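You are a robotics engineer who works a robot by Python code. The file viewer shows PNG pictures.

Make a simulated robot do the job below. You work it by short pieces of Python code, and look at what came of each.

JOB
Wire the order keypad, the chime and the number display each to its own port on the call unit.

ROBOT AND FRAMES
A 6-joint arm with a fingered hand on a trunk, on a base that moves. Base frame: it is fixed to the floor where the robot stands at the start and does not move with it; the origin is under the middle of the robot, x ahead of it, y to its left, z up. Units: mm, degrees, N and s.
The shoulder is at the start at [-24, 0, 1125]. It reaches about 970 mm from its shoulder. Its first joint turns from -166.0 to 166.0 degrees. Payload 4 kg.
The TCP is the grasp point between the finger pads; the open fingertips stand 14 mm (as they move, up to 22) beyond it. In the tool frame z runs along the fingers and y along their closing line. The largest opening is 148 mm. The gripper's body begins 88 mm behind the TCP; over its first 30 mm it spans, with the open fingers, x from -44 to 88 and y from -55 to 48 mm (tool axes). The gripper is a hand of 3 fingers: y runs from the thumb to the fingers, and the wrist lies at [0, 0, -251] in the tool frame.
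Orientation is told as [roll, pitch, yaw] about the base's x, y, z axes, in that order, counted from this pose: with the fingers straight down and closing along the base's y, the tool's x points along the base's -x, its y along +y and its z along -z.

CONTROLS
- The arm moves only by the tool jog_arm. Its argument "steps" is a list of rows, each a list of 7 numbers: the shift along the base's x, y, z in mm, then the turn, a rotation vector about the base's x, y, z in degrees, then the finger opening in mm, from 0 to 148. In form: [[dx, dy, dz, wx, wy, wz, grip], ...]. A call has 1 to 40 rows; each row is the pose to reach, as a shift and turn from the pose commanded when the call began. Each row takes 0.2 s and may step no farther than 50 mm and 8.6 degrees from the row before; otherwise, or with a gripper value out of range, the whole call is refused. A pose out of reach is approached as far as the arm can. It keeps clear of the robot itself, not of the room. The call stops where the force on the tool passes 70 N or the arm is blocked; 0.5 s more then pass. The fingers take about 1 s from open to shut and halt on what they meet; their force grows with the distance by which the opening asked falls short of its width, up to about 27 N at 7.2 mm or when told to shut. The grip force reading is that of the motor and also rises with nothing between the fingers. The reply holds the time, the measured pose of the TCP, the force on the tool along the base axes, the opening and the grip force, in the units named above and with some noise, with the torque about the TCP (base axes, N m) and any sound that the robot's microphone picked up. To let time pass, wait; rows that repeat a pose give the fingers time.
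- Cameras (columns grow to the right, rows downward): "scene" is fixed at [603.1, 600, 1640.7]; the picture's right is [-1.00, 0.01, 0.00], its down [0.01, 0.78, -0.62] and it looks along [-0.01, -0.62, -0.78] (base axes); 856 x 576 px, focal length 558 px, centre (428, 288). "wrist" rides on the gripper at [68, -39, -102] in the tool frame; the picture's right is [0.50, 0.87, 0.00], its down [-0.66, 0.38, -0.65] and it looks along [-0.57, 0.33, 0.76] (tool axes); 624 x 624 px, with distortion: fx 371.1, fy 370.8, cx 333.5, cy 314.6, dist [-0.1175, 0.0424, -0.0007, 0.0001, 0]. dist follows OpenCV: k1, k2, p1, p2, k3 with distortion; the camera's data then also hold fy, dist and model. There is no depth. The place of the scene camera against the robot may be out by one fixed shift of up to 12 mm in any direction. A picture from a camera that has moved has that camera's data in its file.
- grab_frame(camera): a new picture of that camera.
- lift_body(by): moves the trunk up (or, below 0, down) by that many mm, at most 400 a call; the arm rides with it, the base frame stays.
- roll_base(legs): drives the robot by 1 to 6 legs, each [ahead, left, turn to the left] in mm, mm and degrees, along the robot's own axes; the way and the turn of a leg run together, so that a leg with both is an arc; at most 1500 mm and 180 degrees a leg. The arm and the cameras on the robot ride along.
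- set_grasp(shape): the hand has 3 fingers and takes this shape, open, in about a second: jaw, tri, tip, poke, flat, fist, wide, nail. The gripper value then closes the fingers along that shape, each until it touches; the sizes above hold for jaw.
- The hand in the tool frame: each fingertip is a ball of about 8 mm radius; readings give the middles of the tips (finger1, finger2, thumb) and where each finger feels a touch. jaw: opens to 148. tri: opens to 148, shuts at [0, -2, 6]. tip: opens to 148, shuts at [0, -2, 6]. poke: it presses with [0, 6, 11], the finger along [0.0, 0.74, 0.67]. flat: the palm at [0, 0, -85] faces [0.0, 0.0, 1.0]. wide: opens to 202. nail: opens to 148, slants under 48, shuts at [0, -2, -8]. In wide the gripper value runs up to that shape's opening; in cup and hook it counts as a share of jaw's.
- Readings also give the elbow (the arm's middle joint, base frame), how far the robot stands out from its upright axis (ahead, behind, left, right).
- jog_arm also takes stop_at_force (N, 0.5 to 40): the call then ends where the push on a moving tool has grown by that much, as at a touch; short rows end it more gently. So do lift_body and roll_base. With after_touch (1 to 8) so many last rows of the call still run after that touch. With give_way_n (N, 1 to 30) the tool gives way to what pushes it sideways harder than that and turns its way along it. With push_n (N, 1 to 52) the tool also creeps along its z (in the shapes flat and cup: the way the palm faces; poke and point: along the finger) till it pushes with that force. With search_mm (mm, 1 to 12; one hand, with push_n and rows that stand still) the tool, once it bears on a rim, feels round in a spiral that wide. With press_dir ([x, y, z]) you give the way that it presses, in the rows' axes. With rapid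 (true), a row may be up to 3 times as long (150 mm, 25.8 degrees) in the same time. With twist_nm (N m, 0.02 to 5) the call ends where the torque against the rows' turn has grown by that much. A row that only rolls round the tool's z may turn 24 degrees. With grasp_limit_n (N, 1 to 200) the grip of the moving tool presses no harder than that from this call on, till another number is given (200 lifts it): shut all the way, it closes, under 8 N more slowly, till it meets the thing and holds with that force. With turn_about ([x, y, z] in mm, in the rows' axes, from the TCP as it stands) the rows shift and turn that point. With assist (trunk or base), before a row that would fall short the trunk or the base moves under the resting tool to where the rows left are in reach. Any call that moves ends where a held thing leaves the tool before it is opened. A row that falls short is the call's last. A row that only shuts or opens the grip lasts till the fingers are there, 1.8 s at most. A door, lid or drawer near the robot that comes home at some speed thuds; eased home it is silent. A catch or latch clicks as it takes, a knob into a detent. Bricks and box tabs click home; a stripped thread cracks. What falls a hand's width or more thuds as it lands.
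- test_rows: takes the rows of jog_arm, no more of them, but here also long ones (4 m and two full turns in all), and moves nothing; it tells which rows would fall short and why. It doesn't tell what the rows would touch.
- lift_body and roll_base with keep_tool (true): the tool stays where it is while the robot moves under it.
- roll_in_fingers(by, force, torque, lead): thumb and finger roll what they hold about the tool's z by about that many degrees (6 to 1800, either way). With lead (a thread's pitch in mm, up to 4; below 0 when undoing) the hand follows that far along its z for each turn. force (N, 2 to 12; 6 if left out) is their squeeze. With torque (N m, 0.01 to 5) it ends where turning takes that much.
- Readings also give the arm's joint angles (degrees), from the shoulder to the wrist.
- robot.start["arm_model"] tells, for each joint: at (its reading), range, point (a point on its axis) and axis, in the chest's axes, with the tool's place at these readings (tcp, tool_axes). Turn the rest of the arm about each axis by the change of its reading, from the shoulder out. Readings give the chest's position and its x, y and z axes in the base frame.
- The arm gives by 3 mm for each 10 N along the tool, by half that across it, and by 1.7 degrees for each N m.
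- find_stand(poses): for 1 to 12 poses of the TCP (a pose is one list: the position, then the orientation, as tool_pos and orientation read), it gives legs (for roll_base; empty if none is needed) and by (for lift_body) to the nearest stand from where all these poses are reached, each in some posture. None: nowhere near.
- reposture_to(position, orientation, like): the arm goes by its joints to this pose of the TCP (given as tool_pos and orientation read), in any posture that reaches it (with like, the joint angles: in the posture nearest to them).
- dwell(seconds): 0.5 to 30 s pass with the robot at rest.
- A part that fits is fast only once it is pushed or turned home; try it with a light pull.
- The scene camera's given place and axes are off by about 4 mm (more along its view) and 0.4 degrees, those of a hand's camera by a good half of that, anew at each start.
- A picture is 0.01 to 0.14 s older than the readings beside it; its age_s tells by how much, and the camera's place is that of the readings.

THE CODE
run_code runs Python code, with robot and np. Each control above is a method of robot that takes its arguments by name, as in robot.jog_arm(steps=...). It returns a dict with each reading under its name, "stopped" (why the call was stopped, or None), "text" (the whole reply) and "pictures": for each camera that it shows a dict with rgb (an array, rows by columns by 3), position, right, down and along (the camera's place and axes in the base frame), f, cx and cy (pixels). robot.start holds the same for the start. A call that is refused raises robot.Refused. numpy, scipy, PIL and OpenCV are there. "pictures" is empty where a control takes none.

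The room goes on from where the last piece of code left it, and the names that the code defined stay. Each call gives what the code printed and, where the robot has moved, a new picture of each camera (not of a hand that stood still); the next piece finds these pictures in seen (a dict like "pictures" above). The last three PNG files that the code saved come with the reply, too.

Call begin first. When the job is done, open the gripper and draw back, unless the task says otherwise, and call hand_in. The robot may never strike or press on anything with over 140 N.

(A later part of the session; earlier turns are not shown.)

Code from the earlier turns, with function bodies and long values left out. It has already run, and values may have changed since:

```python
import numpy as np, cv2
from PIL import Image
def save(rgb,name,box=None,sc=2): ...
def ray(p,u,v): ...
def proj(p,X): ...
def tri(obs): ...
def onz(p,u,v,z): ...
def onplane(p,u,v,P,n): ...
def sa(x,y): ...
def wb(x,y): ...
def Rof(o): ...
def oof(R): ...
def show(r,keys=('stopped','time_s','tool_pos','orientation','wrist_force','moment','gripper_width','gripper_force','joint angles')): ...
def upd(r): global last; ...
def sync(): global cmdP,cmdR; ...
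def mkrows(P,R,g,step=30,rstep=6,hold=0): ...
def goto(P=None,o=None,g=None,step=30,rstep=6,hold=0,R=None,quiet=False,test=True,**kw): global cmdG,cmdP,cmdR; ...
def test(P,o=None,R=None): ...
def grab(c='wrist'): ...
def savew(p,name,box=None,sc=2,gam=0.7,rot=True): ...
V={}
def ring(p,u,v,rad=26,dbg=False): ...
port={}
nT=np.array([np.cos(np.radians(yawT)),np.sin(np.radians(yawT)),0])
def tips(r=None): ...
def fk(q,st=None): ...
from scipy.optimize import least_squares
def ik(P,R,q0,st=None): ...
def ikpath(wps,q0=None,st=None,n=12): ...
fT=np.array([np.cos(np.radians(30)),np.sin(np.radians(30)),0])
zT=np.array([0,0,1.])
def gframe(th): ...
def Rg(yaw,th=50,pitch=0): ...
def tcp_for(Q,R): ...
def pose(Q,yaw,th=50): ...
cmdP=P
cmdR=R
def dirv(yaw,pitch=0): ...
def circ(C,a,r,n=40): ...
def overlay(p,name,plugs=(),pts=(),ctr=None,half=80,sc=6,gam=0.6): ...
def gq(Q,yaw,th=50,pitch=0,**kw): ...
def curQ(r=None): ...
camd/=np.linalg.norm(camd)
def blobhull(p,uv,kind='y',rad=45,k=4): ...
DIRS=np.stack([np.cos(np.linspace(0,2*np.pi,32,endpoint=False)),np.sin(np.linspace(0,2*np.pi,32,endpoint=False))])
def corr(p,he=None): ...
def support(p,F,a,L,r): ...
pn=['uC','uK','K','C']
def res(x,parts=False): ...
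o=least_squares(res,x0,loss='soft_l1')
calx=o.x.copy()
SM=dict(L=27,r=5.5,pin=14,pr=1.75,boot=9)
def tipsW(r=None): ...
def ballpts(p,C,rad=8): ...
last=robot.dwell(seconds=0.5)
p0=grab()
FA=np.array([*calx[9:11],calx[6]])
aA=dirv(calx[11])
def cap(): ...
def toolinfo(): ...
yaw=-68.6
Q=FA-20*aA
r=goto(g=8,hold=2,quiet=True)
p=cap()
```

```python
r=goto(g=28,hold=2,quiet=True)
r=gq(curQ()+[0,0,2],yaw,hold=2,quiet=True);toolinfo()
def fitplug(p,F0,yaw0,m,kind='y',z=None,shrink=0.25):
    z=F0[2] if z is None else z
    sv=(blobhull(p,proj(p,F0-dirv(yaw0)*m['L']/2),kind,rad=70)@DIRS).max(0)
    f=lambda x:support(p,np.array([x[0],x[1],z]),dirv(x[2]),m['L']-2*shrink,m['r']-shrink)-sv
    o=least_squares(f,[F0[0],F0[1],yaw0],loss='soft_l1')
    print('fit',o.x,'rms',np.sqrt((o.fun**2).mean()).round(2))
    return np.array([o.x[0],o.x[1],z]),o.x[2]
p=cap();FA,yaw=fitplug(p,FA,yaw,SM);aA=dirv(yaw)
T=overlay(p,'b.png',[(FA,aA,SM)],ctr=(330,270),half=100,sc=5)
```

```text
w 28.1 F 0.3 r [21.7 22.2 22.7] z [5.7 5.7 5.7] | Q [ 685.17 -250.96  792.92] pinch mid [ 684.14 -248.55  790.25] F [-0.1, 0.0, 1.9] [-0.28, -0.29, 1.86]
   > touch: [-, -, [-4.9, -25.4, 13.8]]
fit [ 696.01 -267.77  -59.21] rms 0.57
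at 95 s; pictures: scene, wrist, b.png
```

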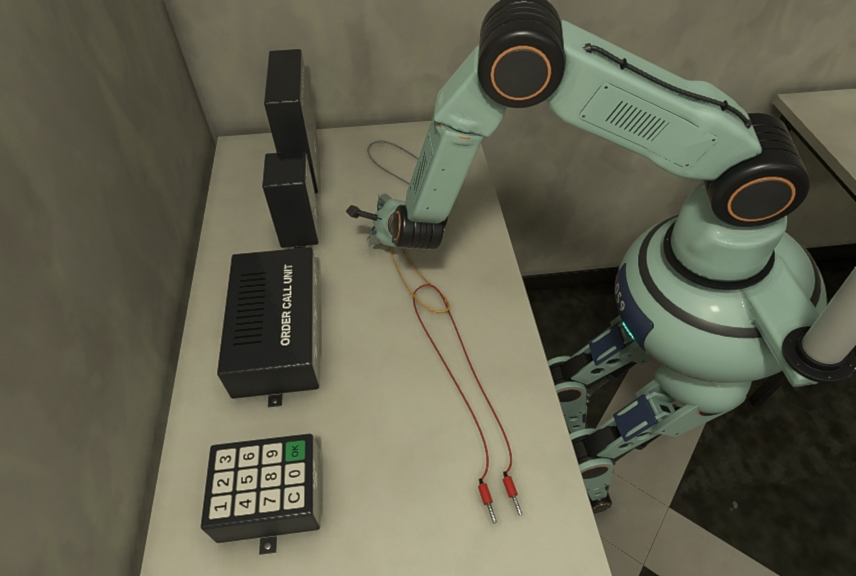

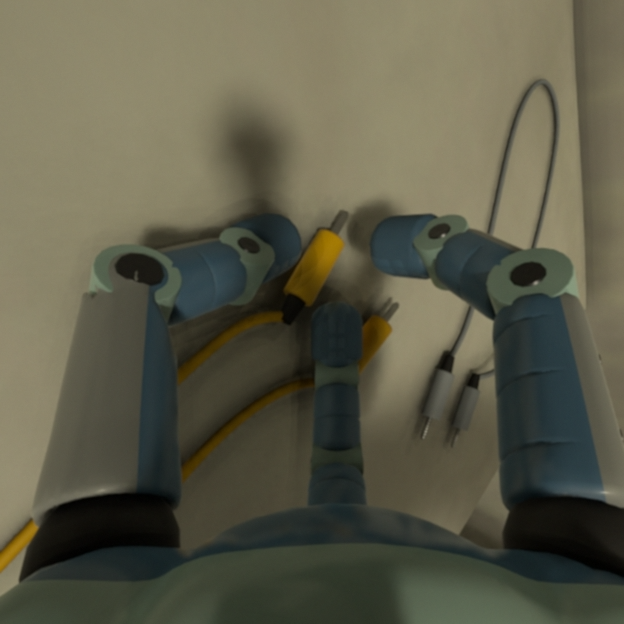

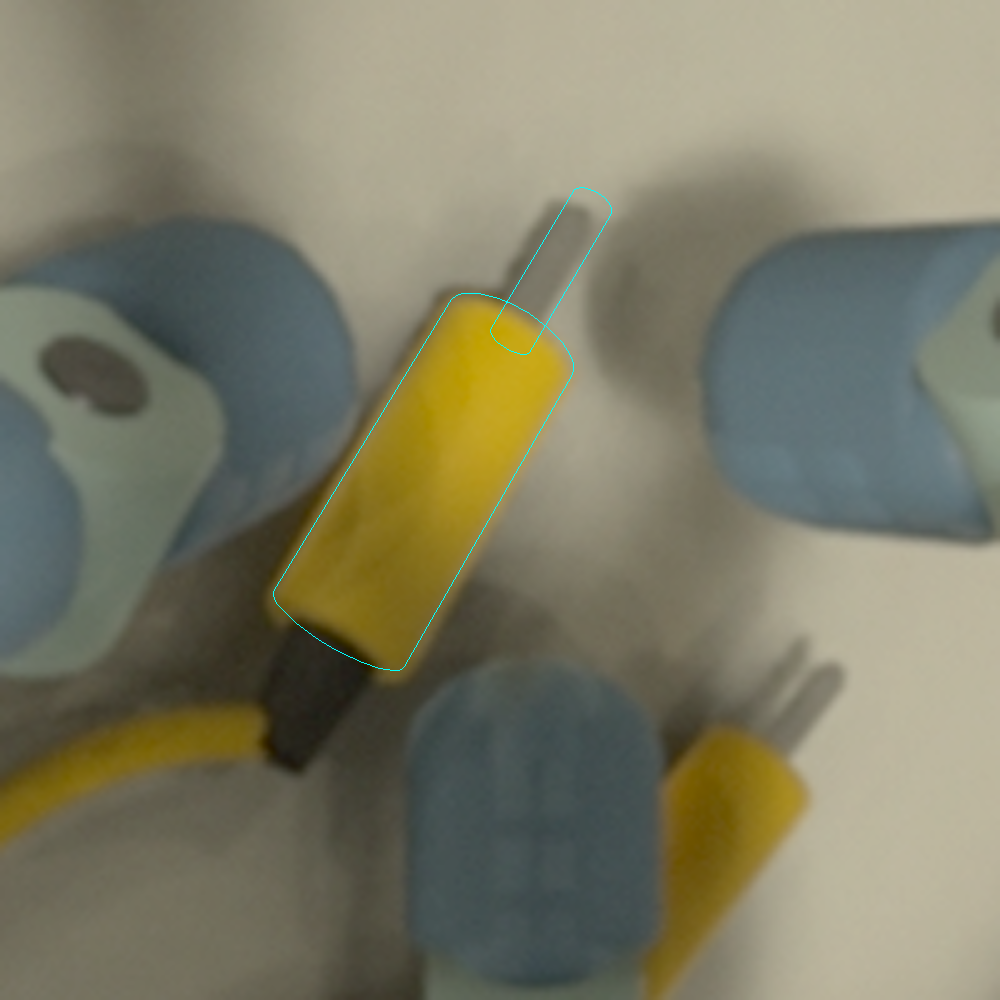

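```python
SM=dict(L=28,r=5.9,pin=13.5,pr=1.75,boot=9)
ZA=787.0
FA,yaw=fitplug(p,FA,yaw,SM,z=ZA);aA=dirv(yaw)
def settle(Q,yaw,th=50,pitch=0,n=2,**kw):
    # correct the commanded pose so that the measured one is met
    global cmdP,cmdR
    R=Rg(yaw,th,pitch);P=tcp_for(Q,R)
    for i in range(n):
        sync();r=goto(P,R=R,quiet=True,hold=1,**kw)
    return r
Q=FA-20*aA;Q[2]=797
r=gq(curQ()+[0,0,4],-68.6,quiet=True)
settle(Q,yaw);toolinfo()
Q[2]=790.5
r=gq(Q,yaw,g=28,step=1.5,hold=2,quiet=True);toolinfo()
rows=[[0,0,-0.3*i,0,0,0,28-2*i] for i in range(1,11)];rows+=[rows[-1]]*3
r=upd(robot.jog_arm(steps=rows));cmdP=cmdP+rows[-1][:3];cmdG=rows[-1][-1];toolinfo()
last=robot.dwell(seconds=1);toolinfo();print(last['fingertips'])
p=cap();T=overlay(p,'b.png',[(FA,aA,SM)],ctr=(330,270),half=100,sc=5)
```

```text
fit [ 695.75 -269.21  -60.13] rms 1.12
w 26.9 F 0.1 r [21.7 22.2 22.3] z [5.7 5.7 6. ] | Q [ 687.11 -252.76  797.42] pinch mid [ 685.91 -250.83  794.93] F [-0.4, -1.0, -0.3] None
w 28.0 F 0.2 r [21.7 22.2 21.5] z [5.7 5.7 6.5] | Q [ 686.21 -253.46  791.32] pinch mid [ 684.91 -251.99  788.85] F [-0.3, -0.4, 0.6] [0.11, -0.13, 0.48]
   > touch: [-, -, [-5.1, -23.1, 14.0]]
w 11.2 F 17.4 r [7.9 3.8 8.3] z [3.1 0.  3.5] | Q [ 687.03 -252.56  789.92] pinch mid [ 688.73 -252.02  797.03] F [0.0, 0.7, 4.5] [0.06, 0.74, 4.97]
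w 7.6 F 2.9 r [10.8  5.7  9.8] z [4.6 2.1 4.6] | Q [ 687.33 -252.26  790.32] pinch mid [ 689.01 -252.84  796.09] F [-0.6, 0.7, 6.0] [-0.19, 0.88, 5.58]
   > touch: [-, [-0.5, 2.3, 7.9], [-1.0, -3.5, 6.1]]
[[10.7, 1.6, 4.6], [-1.9, 5.4, 2.1], [-0.9, -9.8, 4.6]]
at 103 s; pictures: scene, wrist, b.png
```

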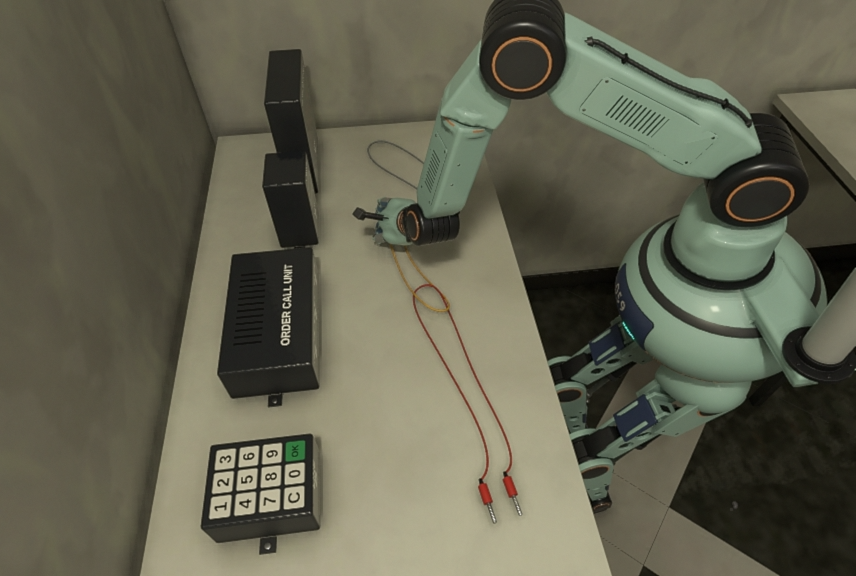

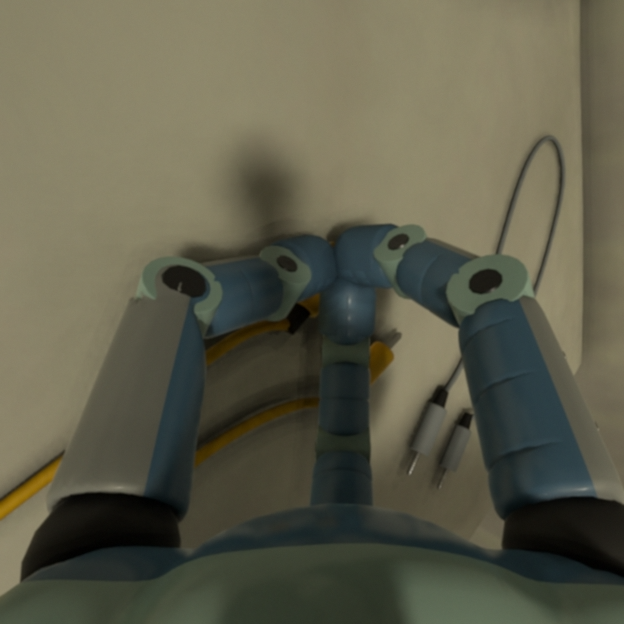

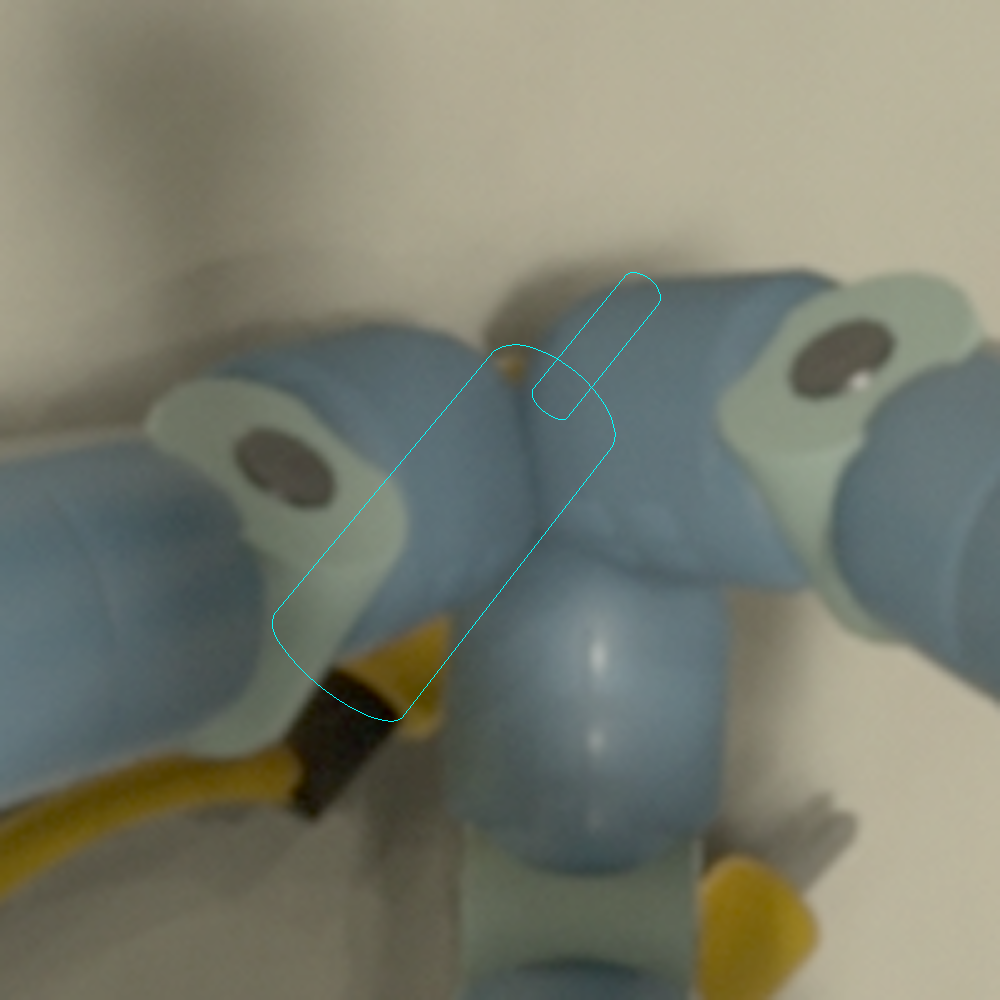

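```python
r=gq(curQ()+[0,0,2.5],yaw,g=8,hold=1,quiet=True)
r=goto(g=28,hold=2,quiet=True)
r=gq(curQ()+[0,0,3],yaw,hold=2,quiet=True);toolinfo()
p=cap();FA,yaw=fitplug(p,FA,yaw,SM,z=ZA);aA=dirv(yaw)
T=overlay(p,'a.png',[(FA,aA,SM)],ctr=(330,270),half=100,sc=5)
Q=FA-20*aA;Q[2]=796
settle(Q,yaw);toolinfo()
r=goto(g=22,hold=3,quiet=True);toolinfo()
Q[2]=788
r=gq(Q,yaw,step=1.5,hold=2,quiet=True);toolinfo();print(last['fingertips'])
r=goto(g=0,hold=2,quiet=True,grasp_limit_n=2);toolinfo();print(last['fingertips'],last['time_s'])
last=robot.dwell(seconds=1);toolinfo();print(last['fingertips'])
p=cap();T=overlay(p,'b.png',[(FA,aA,SM)],ctr=(330,270),half=100,sc=5)
```

```text
w 27.6 F 0.0 r [21.9 22.4 22.2] z [5.8 5.9 6.5] | Q [ 688.73 -252.16  796.92] pinch mid [ 687.65 -250.37  794.09] F [0.1, 0.7, 0.0] [-0.47, -0.02, -0.06]
fit [ 699.08 -268.98  -58.46] rms 0.8
w 27.6 F 0.0 r [21.9 22.4 22.2] z [5.8 5.9 6.5] | Q [ 689.99 -252.35  794.62] pinch mid [ 688.82 -250.59  791.82] F [-1.0, 0.3, -0.5] None
w 21.7 F 0.0 r [17.8 19.4 19.1] z [5.8 6.  6.2] | Q [ 690.   -252.25  794.82] pinch mid [ 689.2 -251.4  793.3] F [-0.3, -1.0, 0.2] [-0.11, -0.17, 0.06]
w 23.0 F 0.1 r [17.8 19.4 18.1] z [5.8 6.  5.2] | Q [ 690.77 -252.87  790.72] pinch mid [ 689.48 -252.06  789.7 ] F [1.0, 0.1, 6.3] [1.38, 0.62, 5.18]
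   > touch: [-, -, [-5.3, -18.9, 13.5]]
[[15.6, 8.6, 5.8], [-16.6, 10.0, 6.0], [-0.1, -18.1, 5.2]]
w 9.2 F 2.1 r [ 6.7 14.5 13.2] z [5.3 6.1 5.2] | Q [ 690.23 -252.14  788.32] pinch mid [ 689.67 -252.82  789.21] F [0.3, 0.8, 3.7] [0.58, 0.16, 3.53]
   > touch: [[-0.8, 1.4, 9.5], [-9.5, 1.1, 8.1], [-4.1, -12.1, 11.3]]
[[5.5, 3.9, 5.3], [-12.1, 7.9, 6.1], [-0.4, -13.2, 5.2]] 112.0
w 8.5 F 2.0 r [ 6.7 13.3 12.1] z [5.3 5.6 6.2] | Q [ 690.13 -251.94  788.52] pinch mid [ 689.81 -253.4   789.96] F [0.4, 0.3, 2.9] [0.58, 0.75, 2.97]
   > touch: [-, [-9.8, 1.7, 6.7], [-3.9, -12.3, 11.2]]
[[5.5, 3.9, 5.3], [-10.5, 8.1, 5.6], [-0.6, -12.1, 6.2]]
at 113 s; pictures: scene, wrist, a.png, b.png
```

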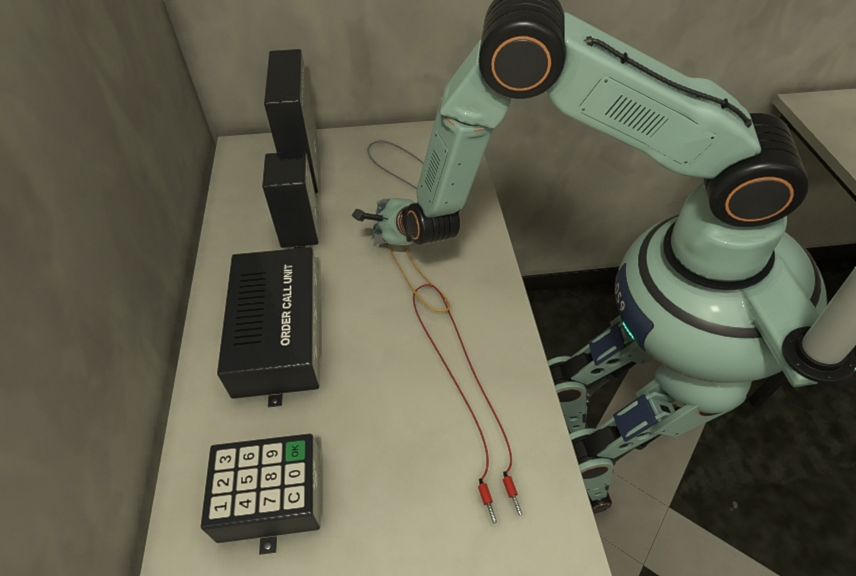

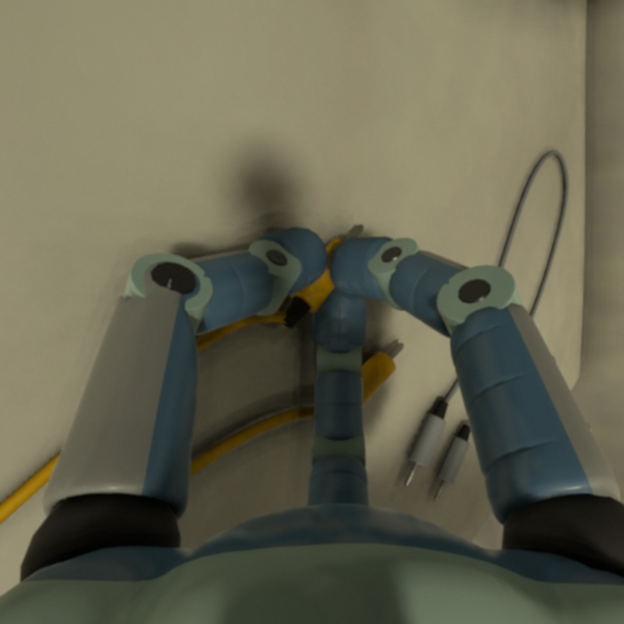

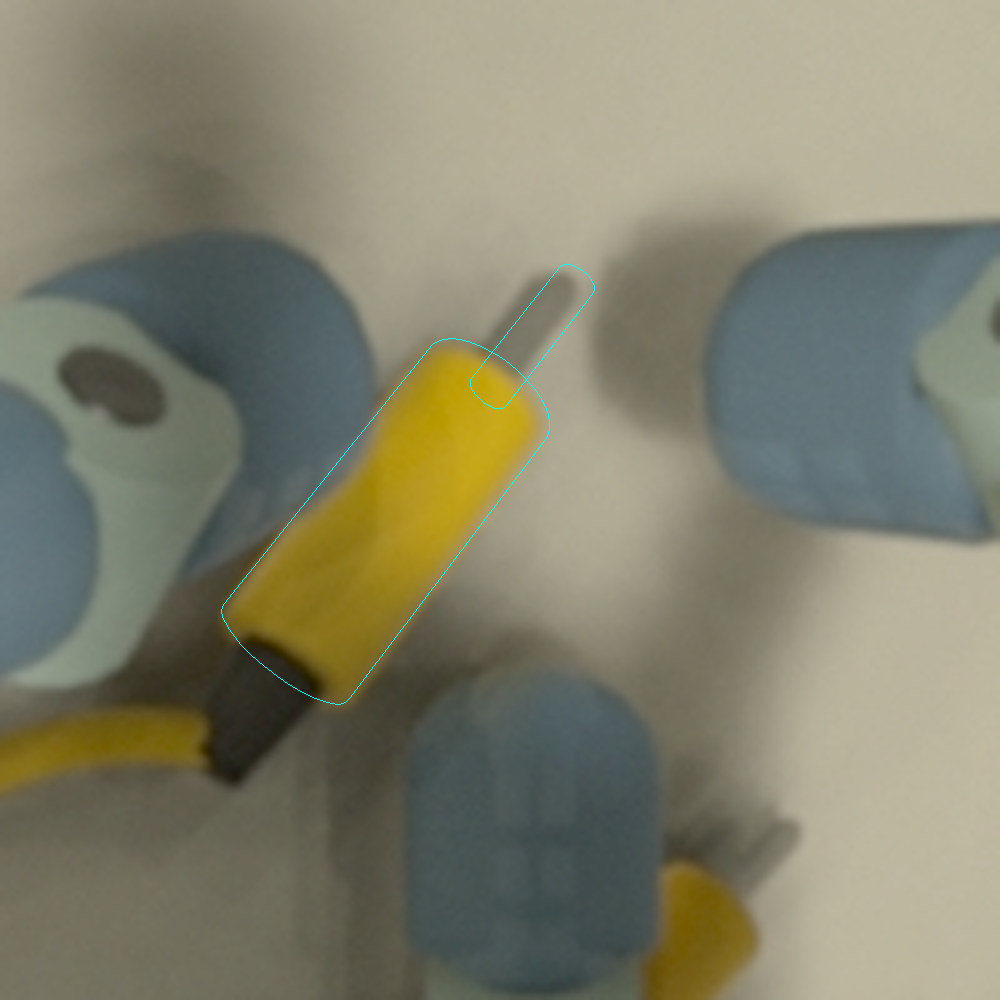

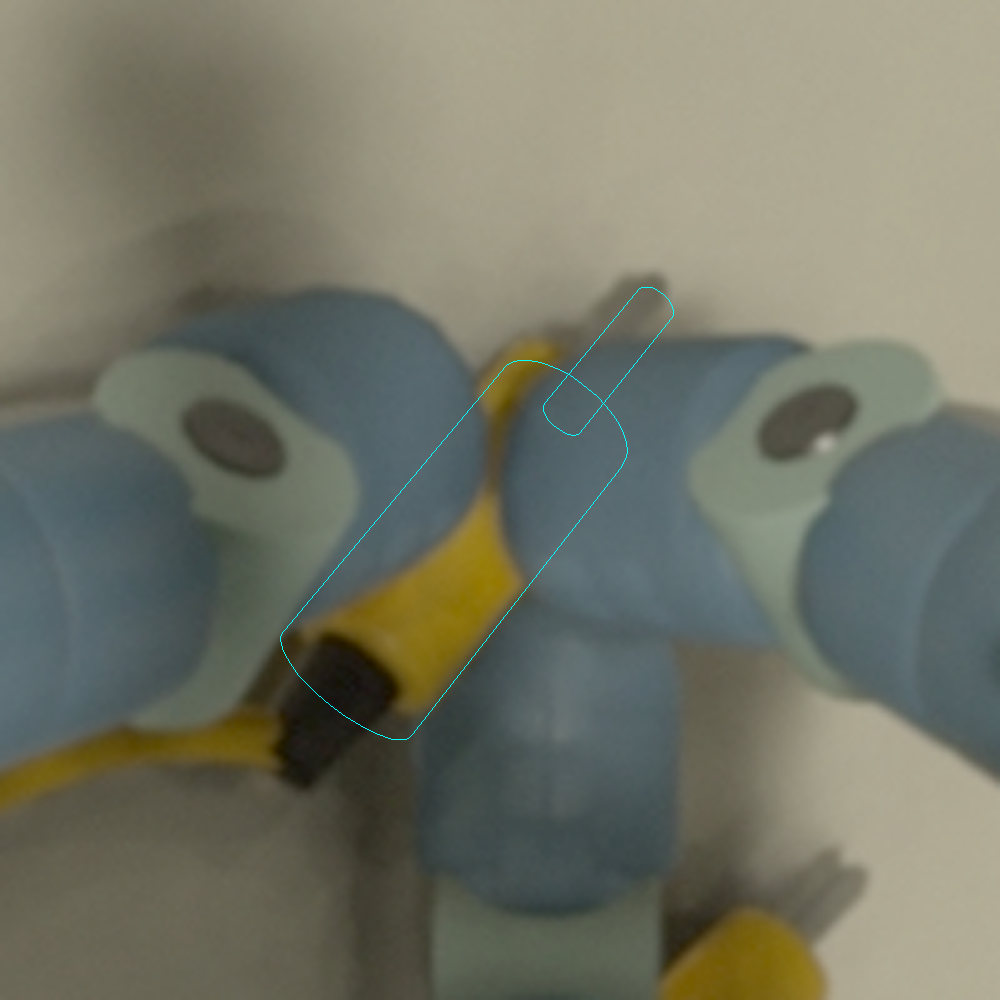

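```python
Q=curQ()+[0,0,15]
r=gq(Q,yaw,step=4,hold=2,quiet=True);toolinfo();print(last['fingertips'])
ims=[cap()]
for f in (4,7):
    r=goto(g=0,hold=3,quiet=True,grasp_limit_n=f);toolinfo();print(last['fingertips'])
    last=robot.dwell(seconds=2);toolinfo();print(last['fingertips'])
    ims.append(cap())
for i,p in enumerate(ims):T=overlay(p,'abc'[i]+'.png',ctr=(330,270),half=80,sc=5)
```

```text
w 8.5 F 1.8 r [ 6.7 13.7 12.1] z [5.3 6.4 6.2] | Q [ 690.83 -253.16  803.02] pinch mid [ 690.55 -254.14  803.37] F [0.1, -0.4, 0.4] [0.24, -0.28, 0.15]
   > touch: [-, [-11.0, 1.0, 7.7], [-4.4, -9.5, 7.2]]
[[5.5, 3.9, 5.3], [-12.1, 6.5, 6.4], [-0.6, -12.1, 6.2]]
w 8.9 F 2.9 r [ 5.3 13.3 13.1] z [4.4 6.1 4.6] | Q [ 690.73 -253.16  802.92] pinch mid [ 690.72 -253.48  804.24] F [0.3, -0.5, -0.2] [0.08, -0.13, -0.18]
   > touch: [[-0.8, -1.0, 7.2], [-9.6, 1.5, 7.4], [-4.1, -8.6, 6.6]]
[[4.9, 1.9, 4.4], [-11.3, 7.0, 6.1], [0.0, -13.1, 4.6]]
w 0.3 F 4.2 r [5.8 6.7 8.3] z [5.4 6.6 6.4] | Q [ 690.63 -253.16  802.92] pinch mid [ 692.96 -254.65  805.1 ] F [-0.7, 0.3, 0.4] [0.11, 0.18, -0.11]
[[5.0, 2.9, 5.4], [-6.4, 1.9, 6.6], [0.1, -8.3, 6.4]]
w 0.3 F 6.7 r [5.8 6.7 8.3] z [5.4 6.6 6.4] | Q [ 690.63 -253.16  802.92] pinch mid [ 692.96 -254.65  805.1 ] F [0.6, -0.9, -0.4] [-0.2, -0.34, -0.23]
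   > stopped in row 2: the held thing left the tool; the commanded pose is now the measured one
[[5.0, 2.9, 5.4], [-6.4, 1.9, 6.6], [0.1, -8.3, 6.4]]
w 0.3 F 7.4 r [5.8 6.7 7. ] z [5.4 6.6 5.7] | Q [ 690.63 -253.16  802.92] pinch mid [ 692.49 -254.91  805.61] F [0.4, 0.3, -0.3] [-0.15, -0.01, -0.04]
[[5.0, 2.9, 5.4], [-6.4, 1.9, 6.6], [0.2, -7.0, 5.7]]
at 120 s; pictures: scene, wrist, a.png, b.png, c.png
```

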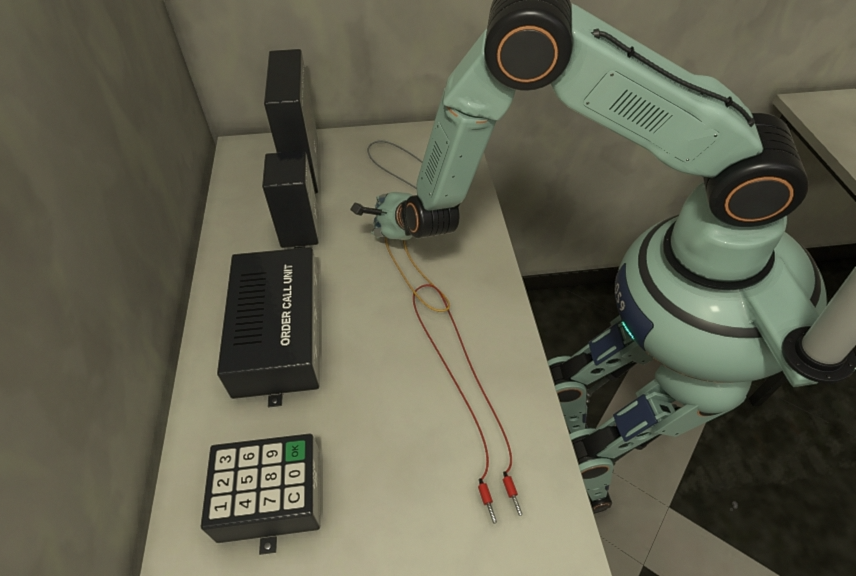

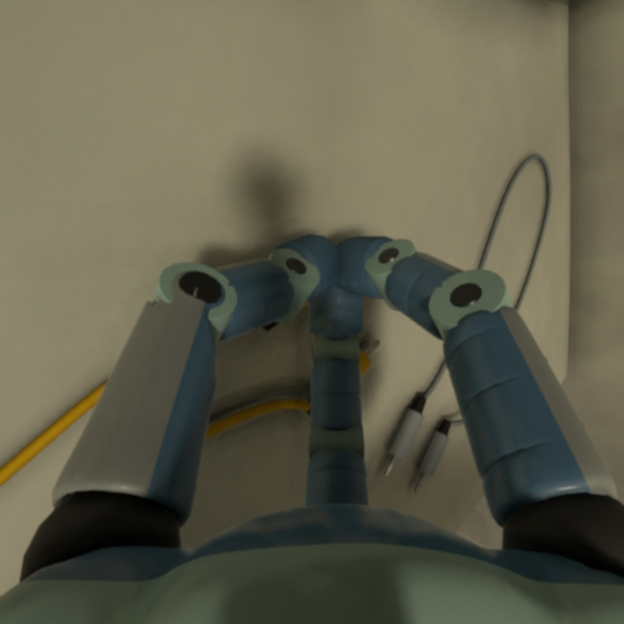

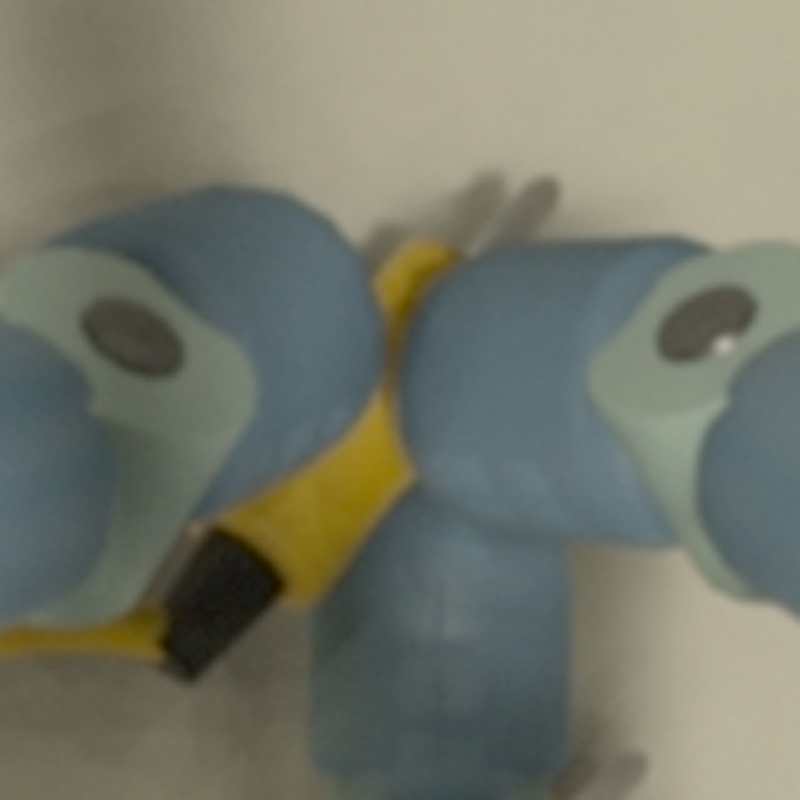

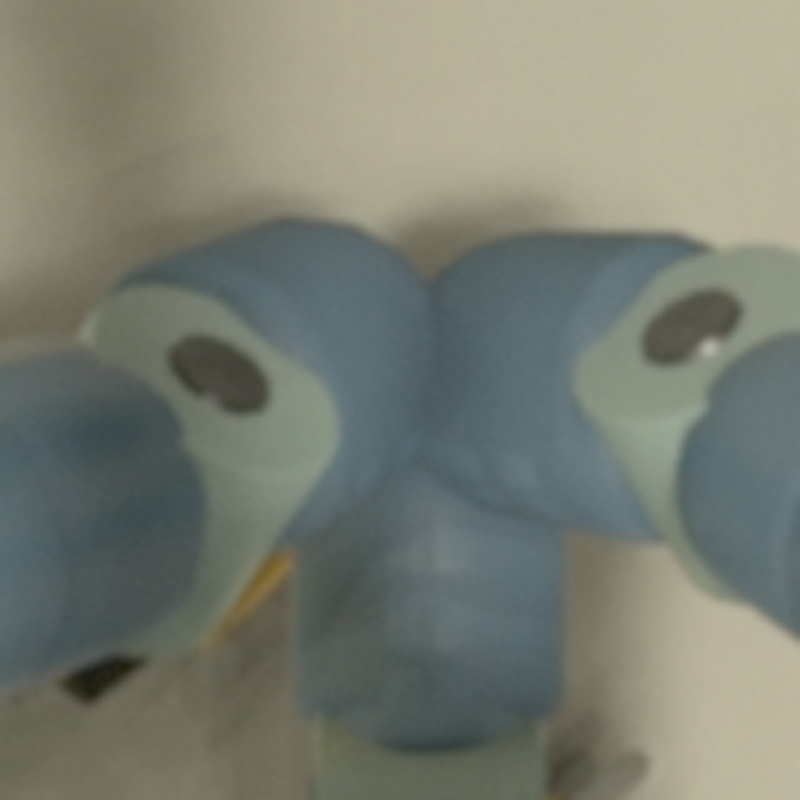

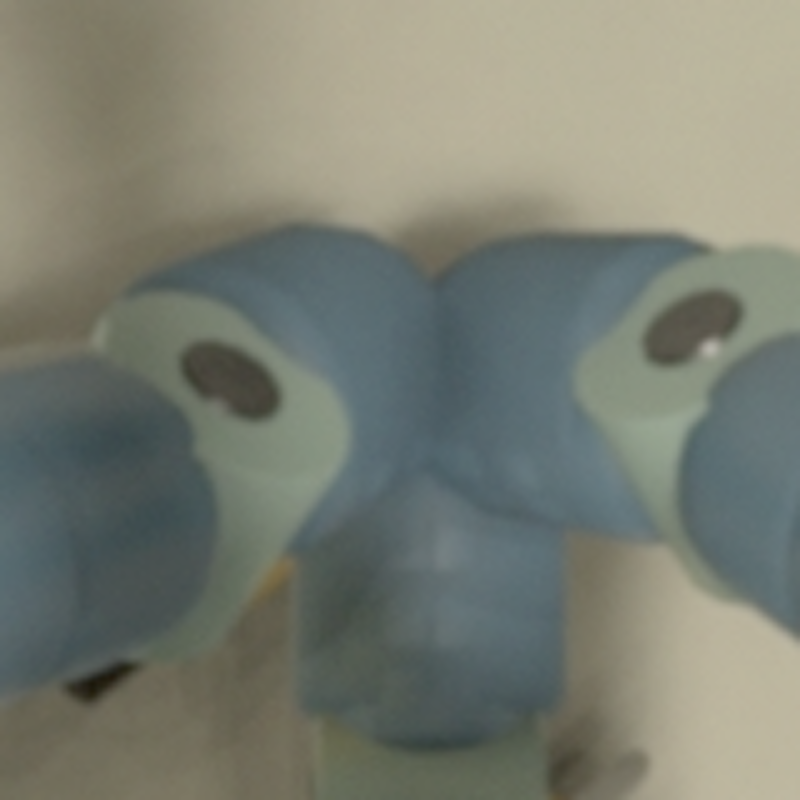

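```python
TH=57
r=goto(g=50,hold=2,quiet=True)
def hover(F,yaw,dist=25,g=50,back=19):
    R=Rg(yaw,TH);Q=F-back*dirv(yaw)+R@camd*dist
    gq(Q,yaw,TH,g=g,hold=3,quiet=True);return cap()
p=hover(FA,yaw)
FA,yaw=fitplug(p,FA,yaw,SM,z=ZA);aA=dirv(yaw)
T=overlay(p,'a.png',[(FA,aA,SM)],ctr=(330,270),half=100,sc=5)
```

```text
fit [ 693.73 -272.66  -68.52] rms 1.74
at 122 s; pictures: scene, wrist, a.png
```

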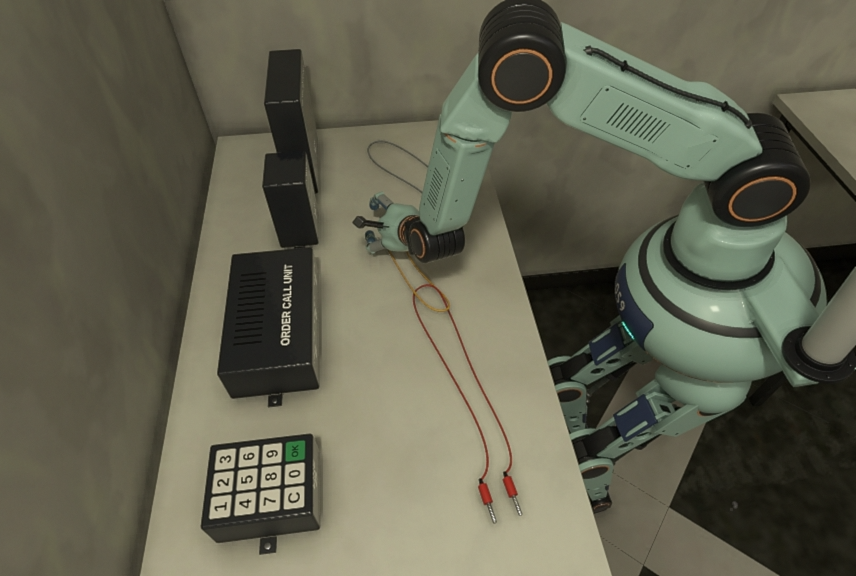

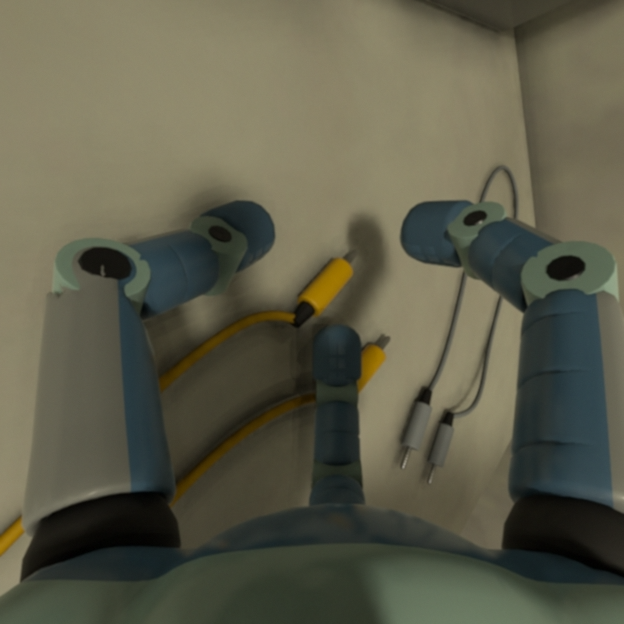

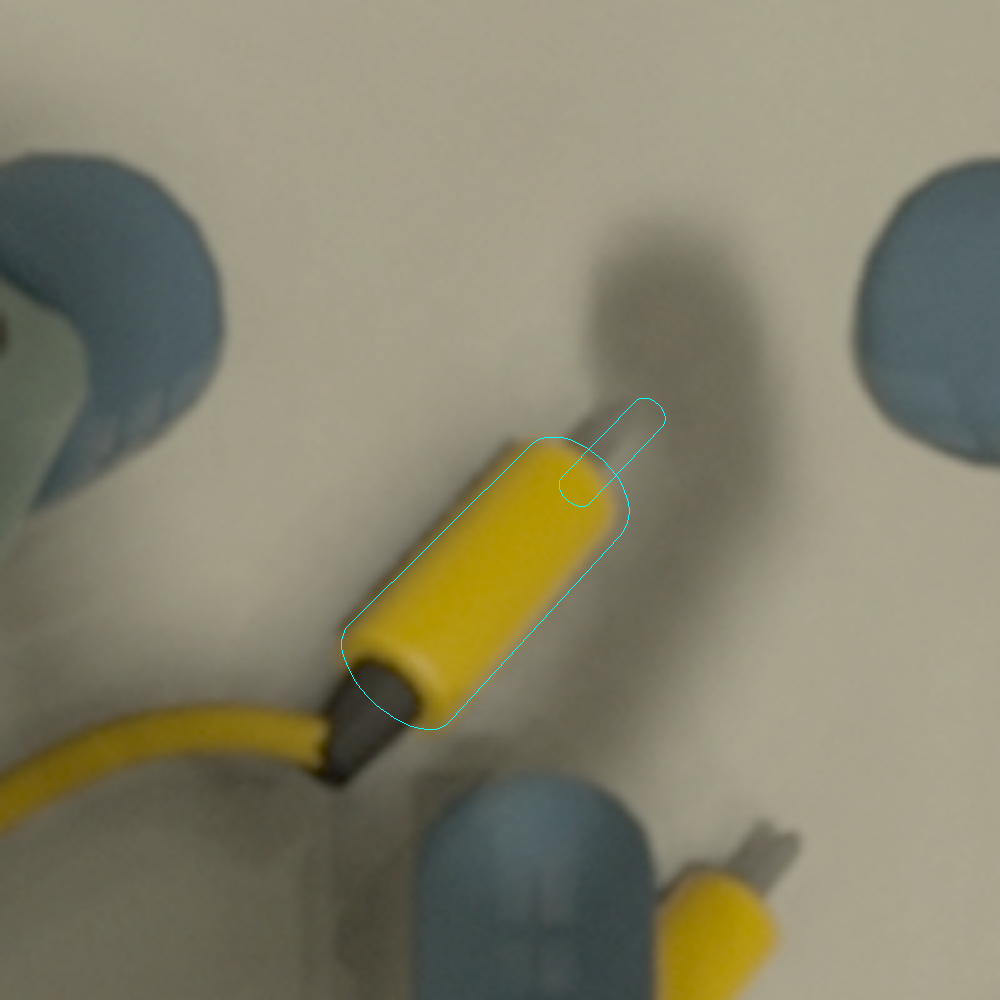

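```python
QT=-6.8*fT+6*zT
def pick(F,yaw,back=19,zt=788.5,g1=30,g2=22,lim=2,zh=798):
    Q=F-back*dirv(yaw);Q[2]=zh+6
    gq(Q,yaw,TH,g=g1+4,hold=3,quiet=True)
    Q[2]=zh;settle(Q,yaw,TH,g=g1,n=1);toolinfo()
    goto(g=g2+4,hold=2,quiet=True)
    goto(g=g2,hold=3,quiet=True)
    Q[2]=zt+4;settle(Q,yaw,TH,n=1)
    Q[2]=zt;gq(Q,yaw,TH,step=1.5,hold=2,quiet=True);toolinfo()
    goto(g=0,hold=2,quiet=True,grasp_limit_n=lim);toolinfo();print(last['fingertips'])
def lift(dz,step=4):
    goto(cmdP+[0,0,dz],step=step,hold=2,quiet=True);toolinfo();print(last['fingertips'])
def dw(t=0.5):
    global last
    last=robot.dwell(seconds=t);return last
pick(FA,yaw)
overlay(cap(),'a.png',[(FA,aA,SM)],ctr=(330,270),half=80,sc=5)
lift(15)
overlay(cap(),'b.png',ctr=(330,270),half=80,sc=5)
dw(8);toolinfo();print(last['fingertips'])
overlay(cap(),'c.png',ctr=(330,270),half=80,sc=5)
```

```text
w 29.0 F 0.1 r [21.6 22.3 21.5] z [5.9 5.9 6.1] | Q [ 684.81 -255.05  797.11] pinch mid [ 683.72 -253.01  793.67] F [0.0, 0.1, -0.5] None
w 21.9 F 0.0 r [18.6 18.2 17.8] z [5.5 6.8 4.6] | Q [ 688.93 -255.25  790.63] pinch mid [ 688.31 -254.47  789.71] F [1.4, 0.0, 5.5] [0.84, -0.06, 5.06]
   > touch: [-, [-22.8, 8.9, 11.3], [-3.9, -19.1, 13.9]]
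w 7.6 F 0.1 r [ 5.6 14.8 14.3] z [5.5 6.9 6.1] | Q [ 690.01 -256.15  788.43] pinch mid [ 689.82 -256.74  788.25] F [0.3, 0.2, 1.6] [0.1, 0.2, 2.83]
   > touch: [[-1.1, 0.9, 8.9], [-13.3, 4.2, 8.5], [-4.1, -11.7, 10.1]]
[[4.8, 2.8, 5.5], [-12.2, 8.3, 6.9], [0.2, -14.3, 6.1]]
w 0.2 F 2.4 r [5.9 9.3 8.5] z [6.7 7.1 7. ] | Q [ 688.61 -255.05  803.93] pinch mid [ 688.93 -257.1   805.13] F [0.7, -0.3, -0.1] [0.05, -0.03, -0.26]
[[5.2, 2.7, 6.7], [-8.1, 4.6, 7.1], [-0.5, -8.5, 7.0]]
w 0.2 F 1.7 r [5.9 9.3 8.5] z [6.7 7.1 7. ] | Q [ 688.71 -255.05  803.83] pinch mid [ 689.03 -257.1   805.03] F [0.1, 0.1, 0.2] [-0.08, 0.09, -0.03]
[[5.2, 2.7, 6.7], [-8.1, 4.6, 7.1], [-0.5, -8.5, 7.0]]
at 139 s; pictures: scene, wrist, a.png, b.png, c.png
```

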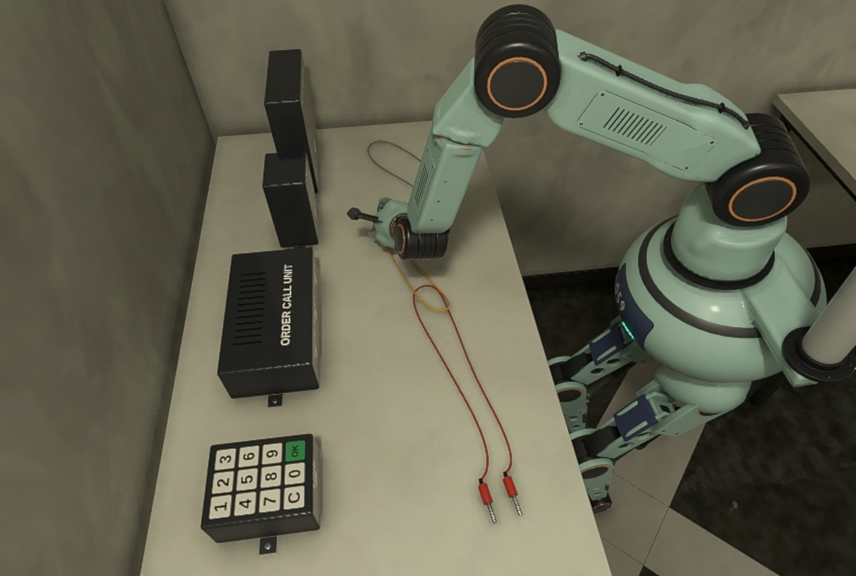

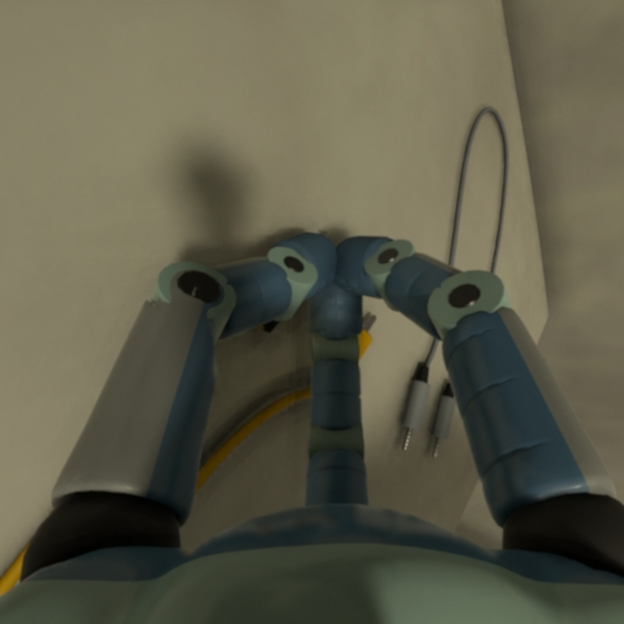

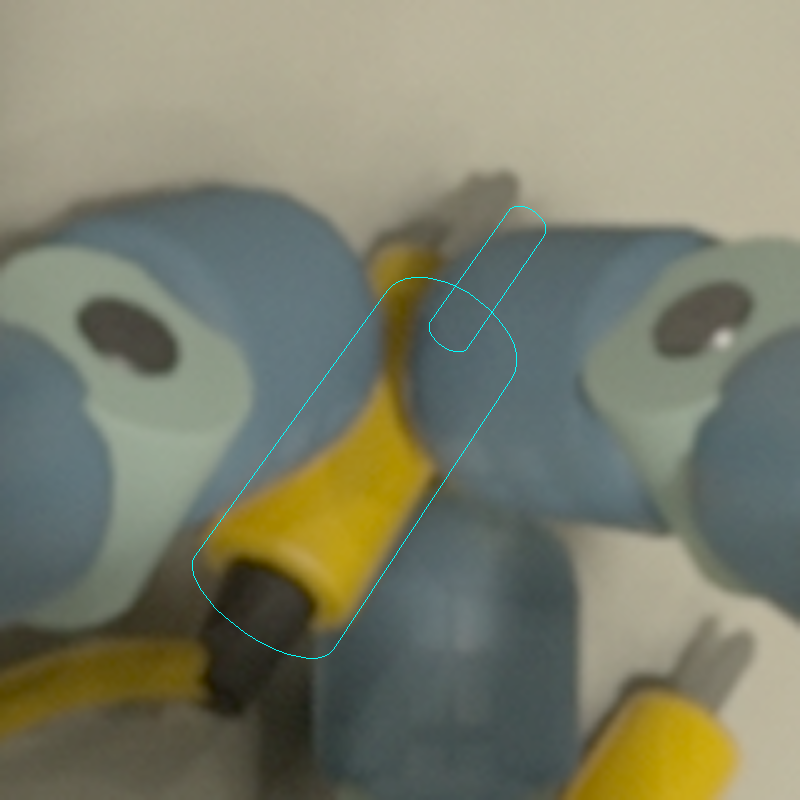

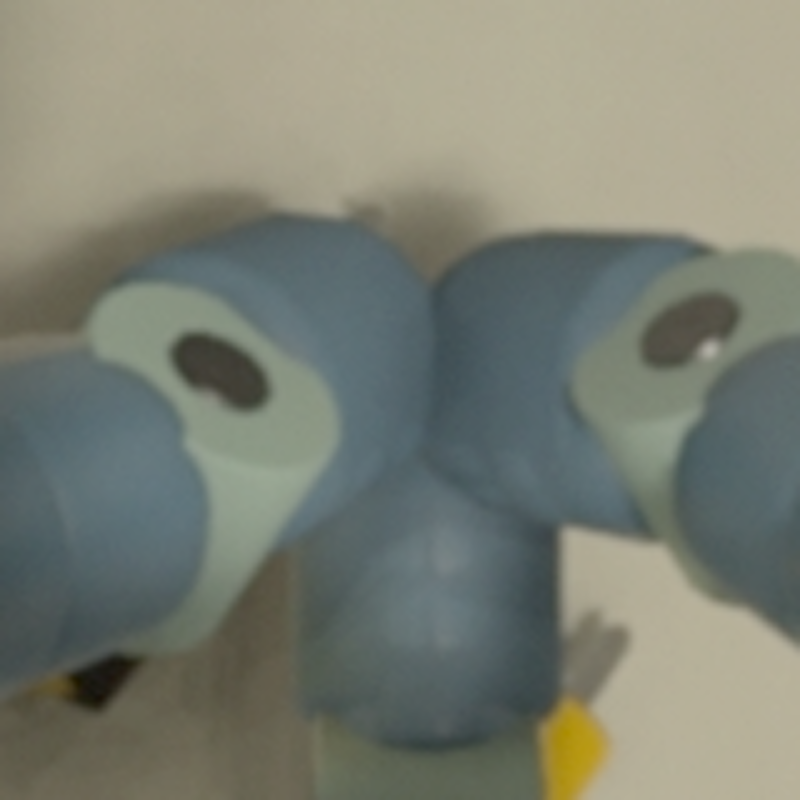

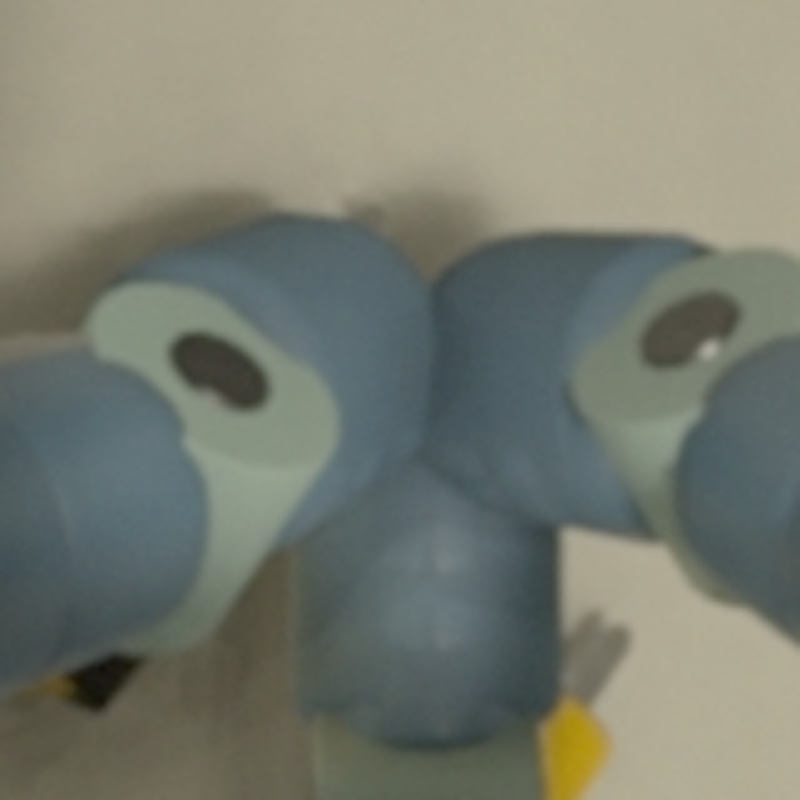

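```python
r=gq(curQ()+[-20,20,100],yaw,TH,g=30,quiet=True,grasp_limit_n=200)
ims=[]
for sh in ['flat','wide','poke','tri']:
    r=upd(robot.set_grasp(shape=sh));cmdG=148;print(sh,r['fingertips'],r['gripper_width'])
    for gg in [40,12]:
        r=goto(g=gg,quiet=True,hold=2);dw(1)
        print(sh,gg,last['gripper_width'],last['gripper_force'],last['fingertips'])
    ims.append(grab()['rgb'])
Image.fromarray(np.vstack([np.hstack(ims[:2]),np.hstack(ims[2:])])).save('a.png')
r=upd(robot.set_grasp(shape='jaw'));cmdG=148
```

```text
flat [[13.9, 12.8, 15.4], [-15.5, 9.0, 14.6], [-0.4, 30.2, -7.3]] 0.2
flat 40 0.2 0.1 [[12.6, 12.1, 14.8], [-15.4, 8.0, 15.4], [0.2, 33.3, -11.1]]
flat 12 0.2 0.0 [[12.6, 12.1, 14.8], [-15.4, 8.0, 15.4], [0.2, 33.3, -11.1]]
wide [[93.4, 54.3, -10.1], [-93.5, 52.9, -9.8], [-0.1, -103.5, -8.7]] 182.5
wide 40 39.5 0.0 [[23.9, 14.2, 5.9], [-23.8, 14.1, 5.7], [0.2, -27.8, 5.5]]
wide 12 11.3 0.0 [[11.9, 7.0, 5.9], [-11.8, 6.4, 5.7], [0.4, -14.0, 5.4]]
poke [[14.8, 8.9, -30.5], [-14.1, 7.3, -29.1], [0.7, 3.9, 4.6]] 0.2
poke 40 0.2 0.0 [[15.6, 10.0, -32.5], [-16.0, 9.8, -31.7], [0.5, 0.1, 6.1]]
poke 12 0.2 0.0 [[15.6, 10.0, -32.5], [-16.0, 9.8, -31.7], [0.5, 0.1, 6.1]]
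tri [[69.1, 39.7, 6.0], [-70.6, 40.3, 5.9], [-0.2, -81.5, 6.8]] 146.5
tri 40 39.0 0.1 [[24.0, 13.4, 6.1], [-23.9, 13.9, 5.9], [0.2, -27.3, 5.9]]
tri 12 11.5 0.1 [[11.8, 7.1, 5.5], [-11.7, 6.9, 6.6], [0.0, -14.3, 5.8]]
at 185 s; pictures: scene, wrist, a.png
```

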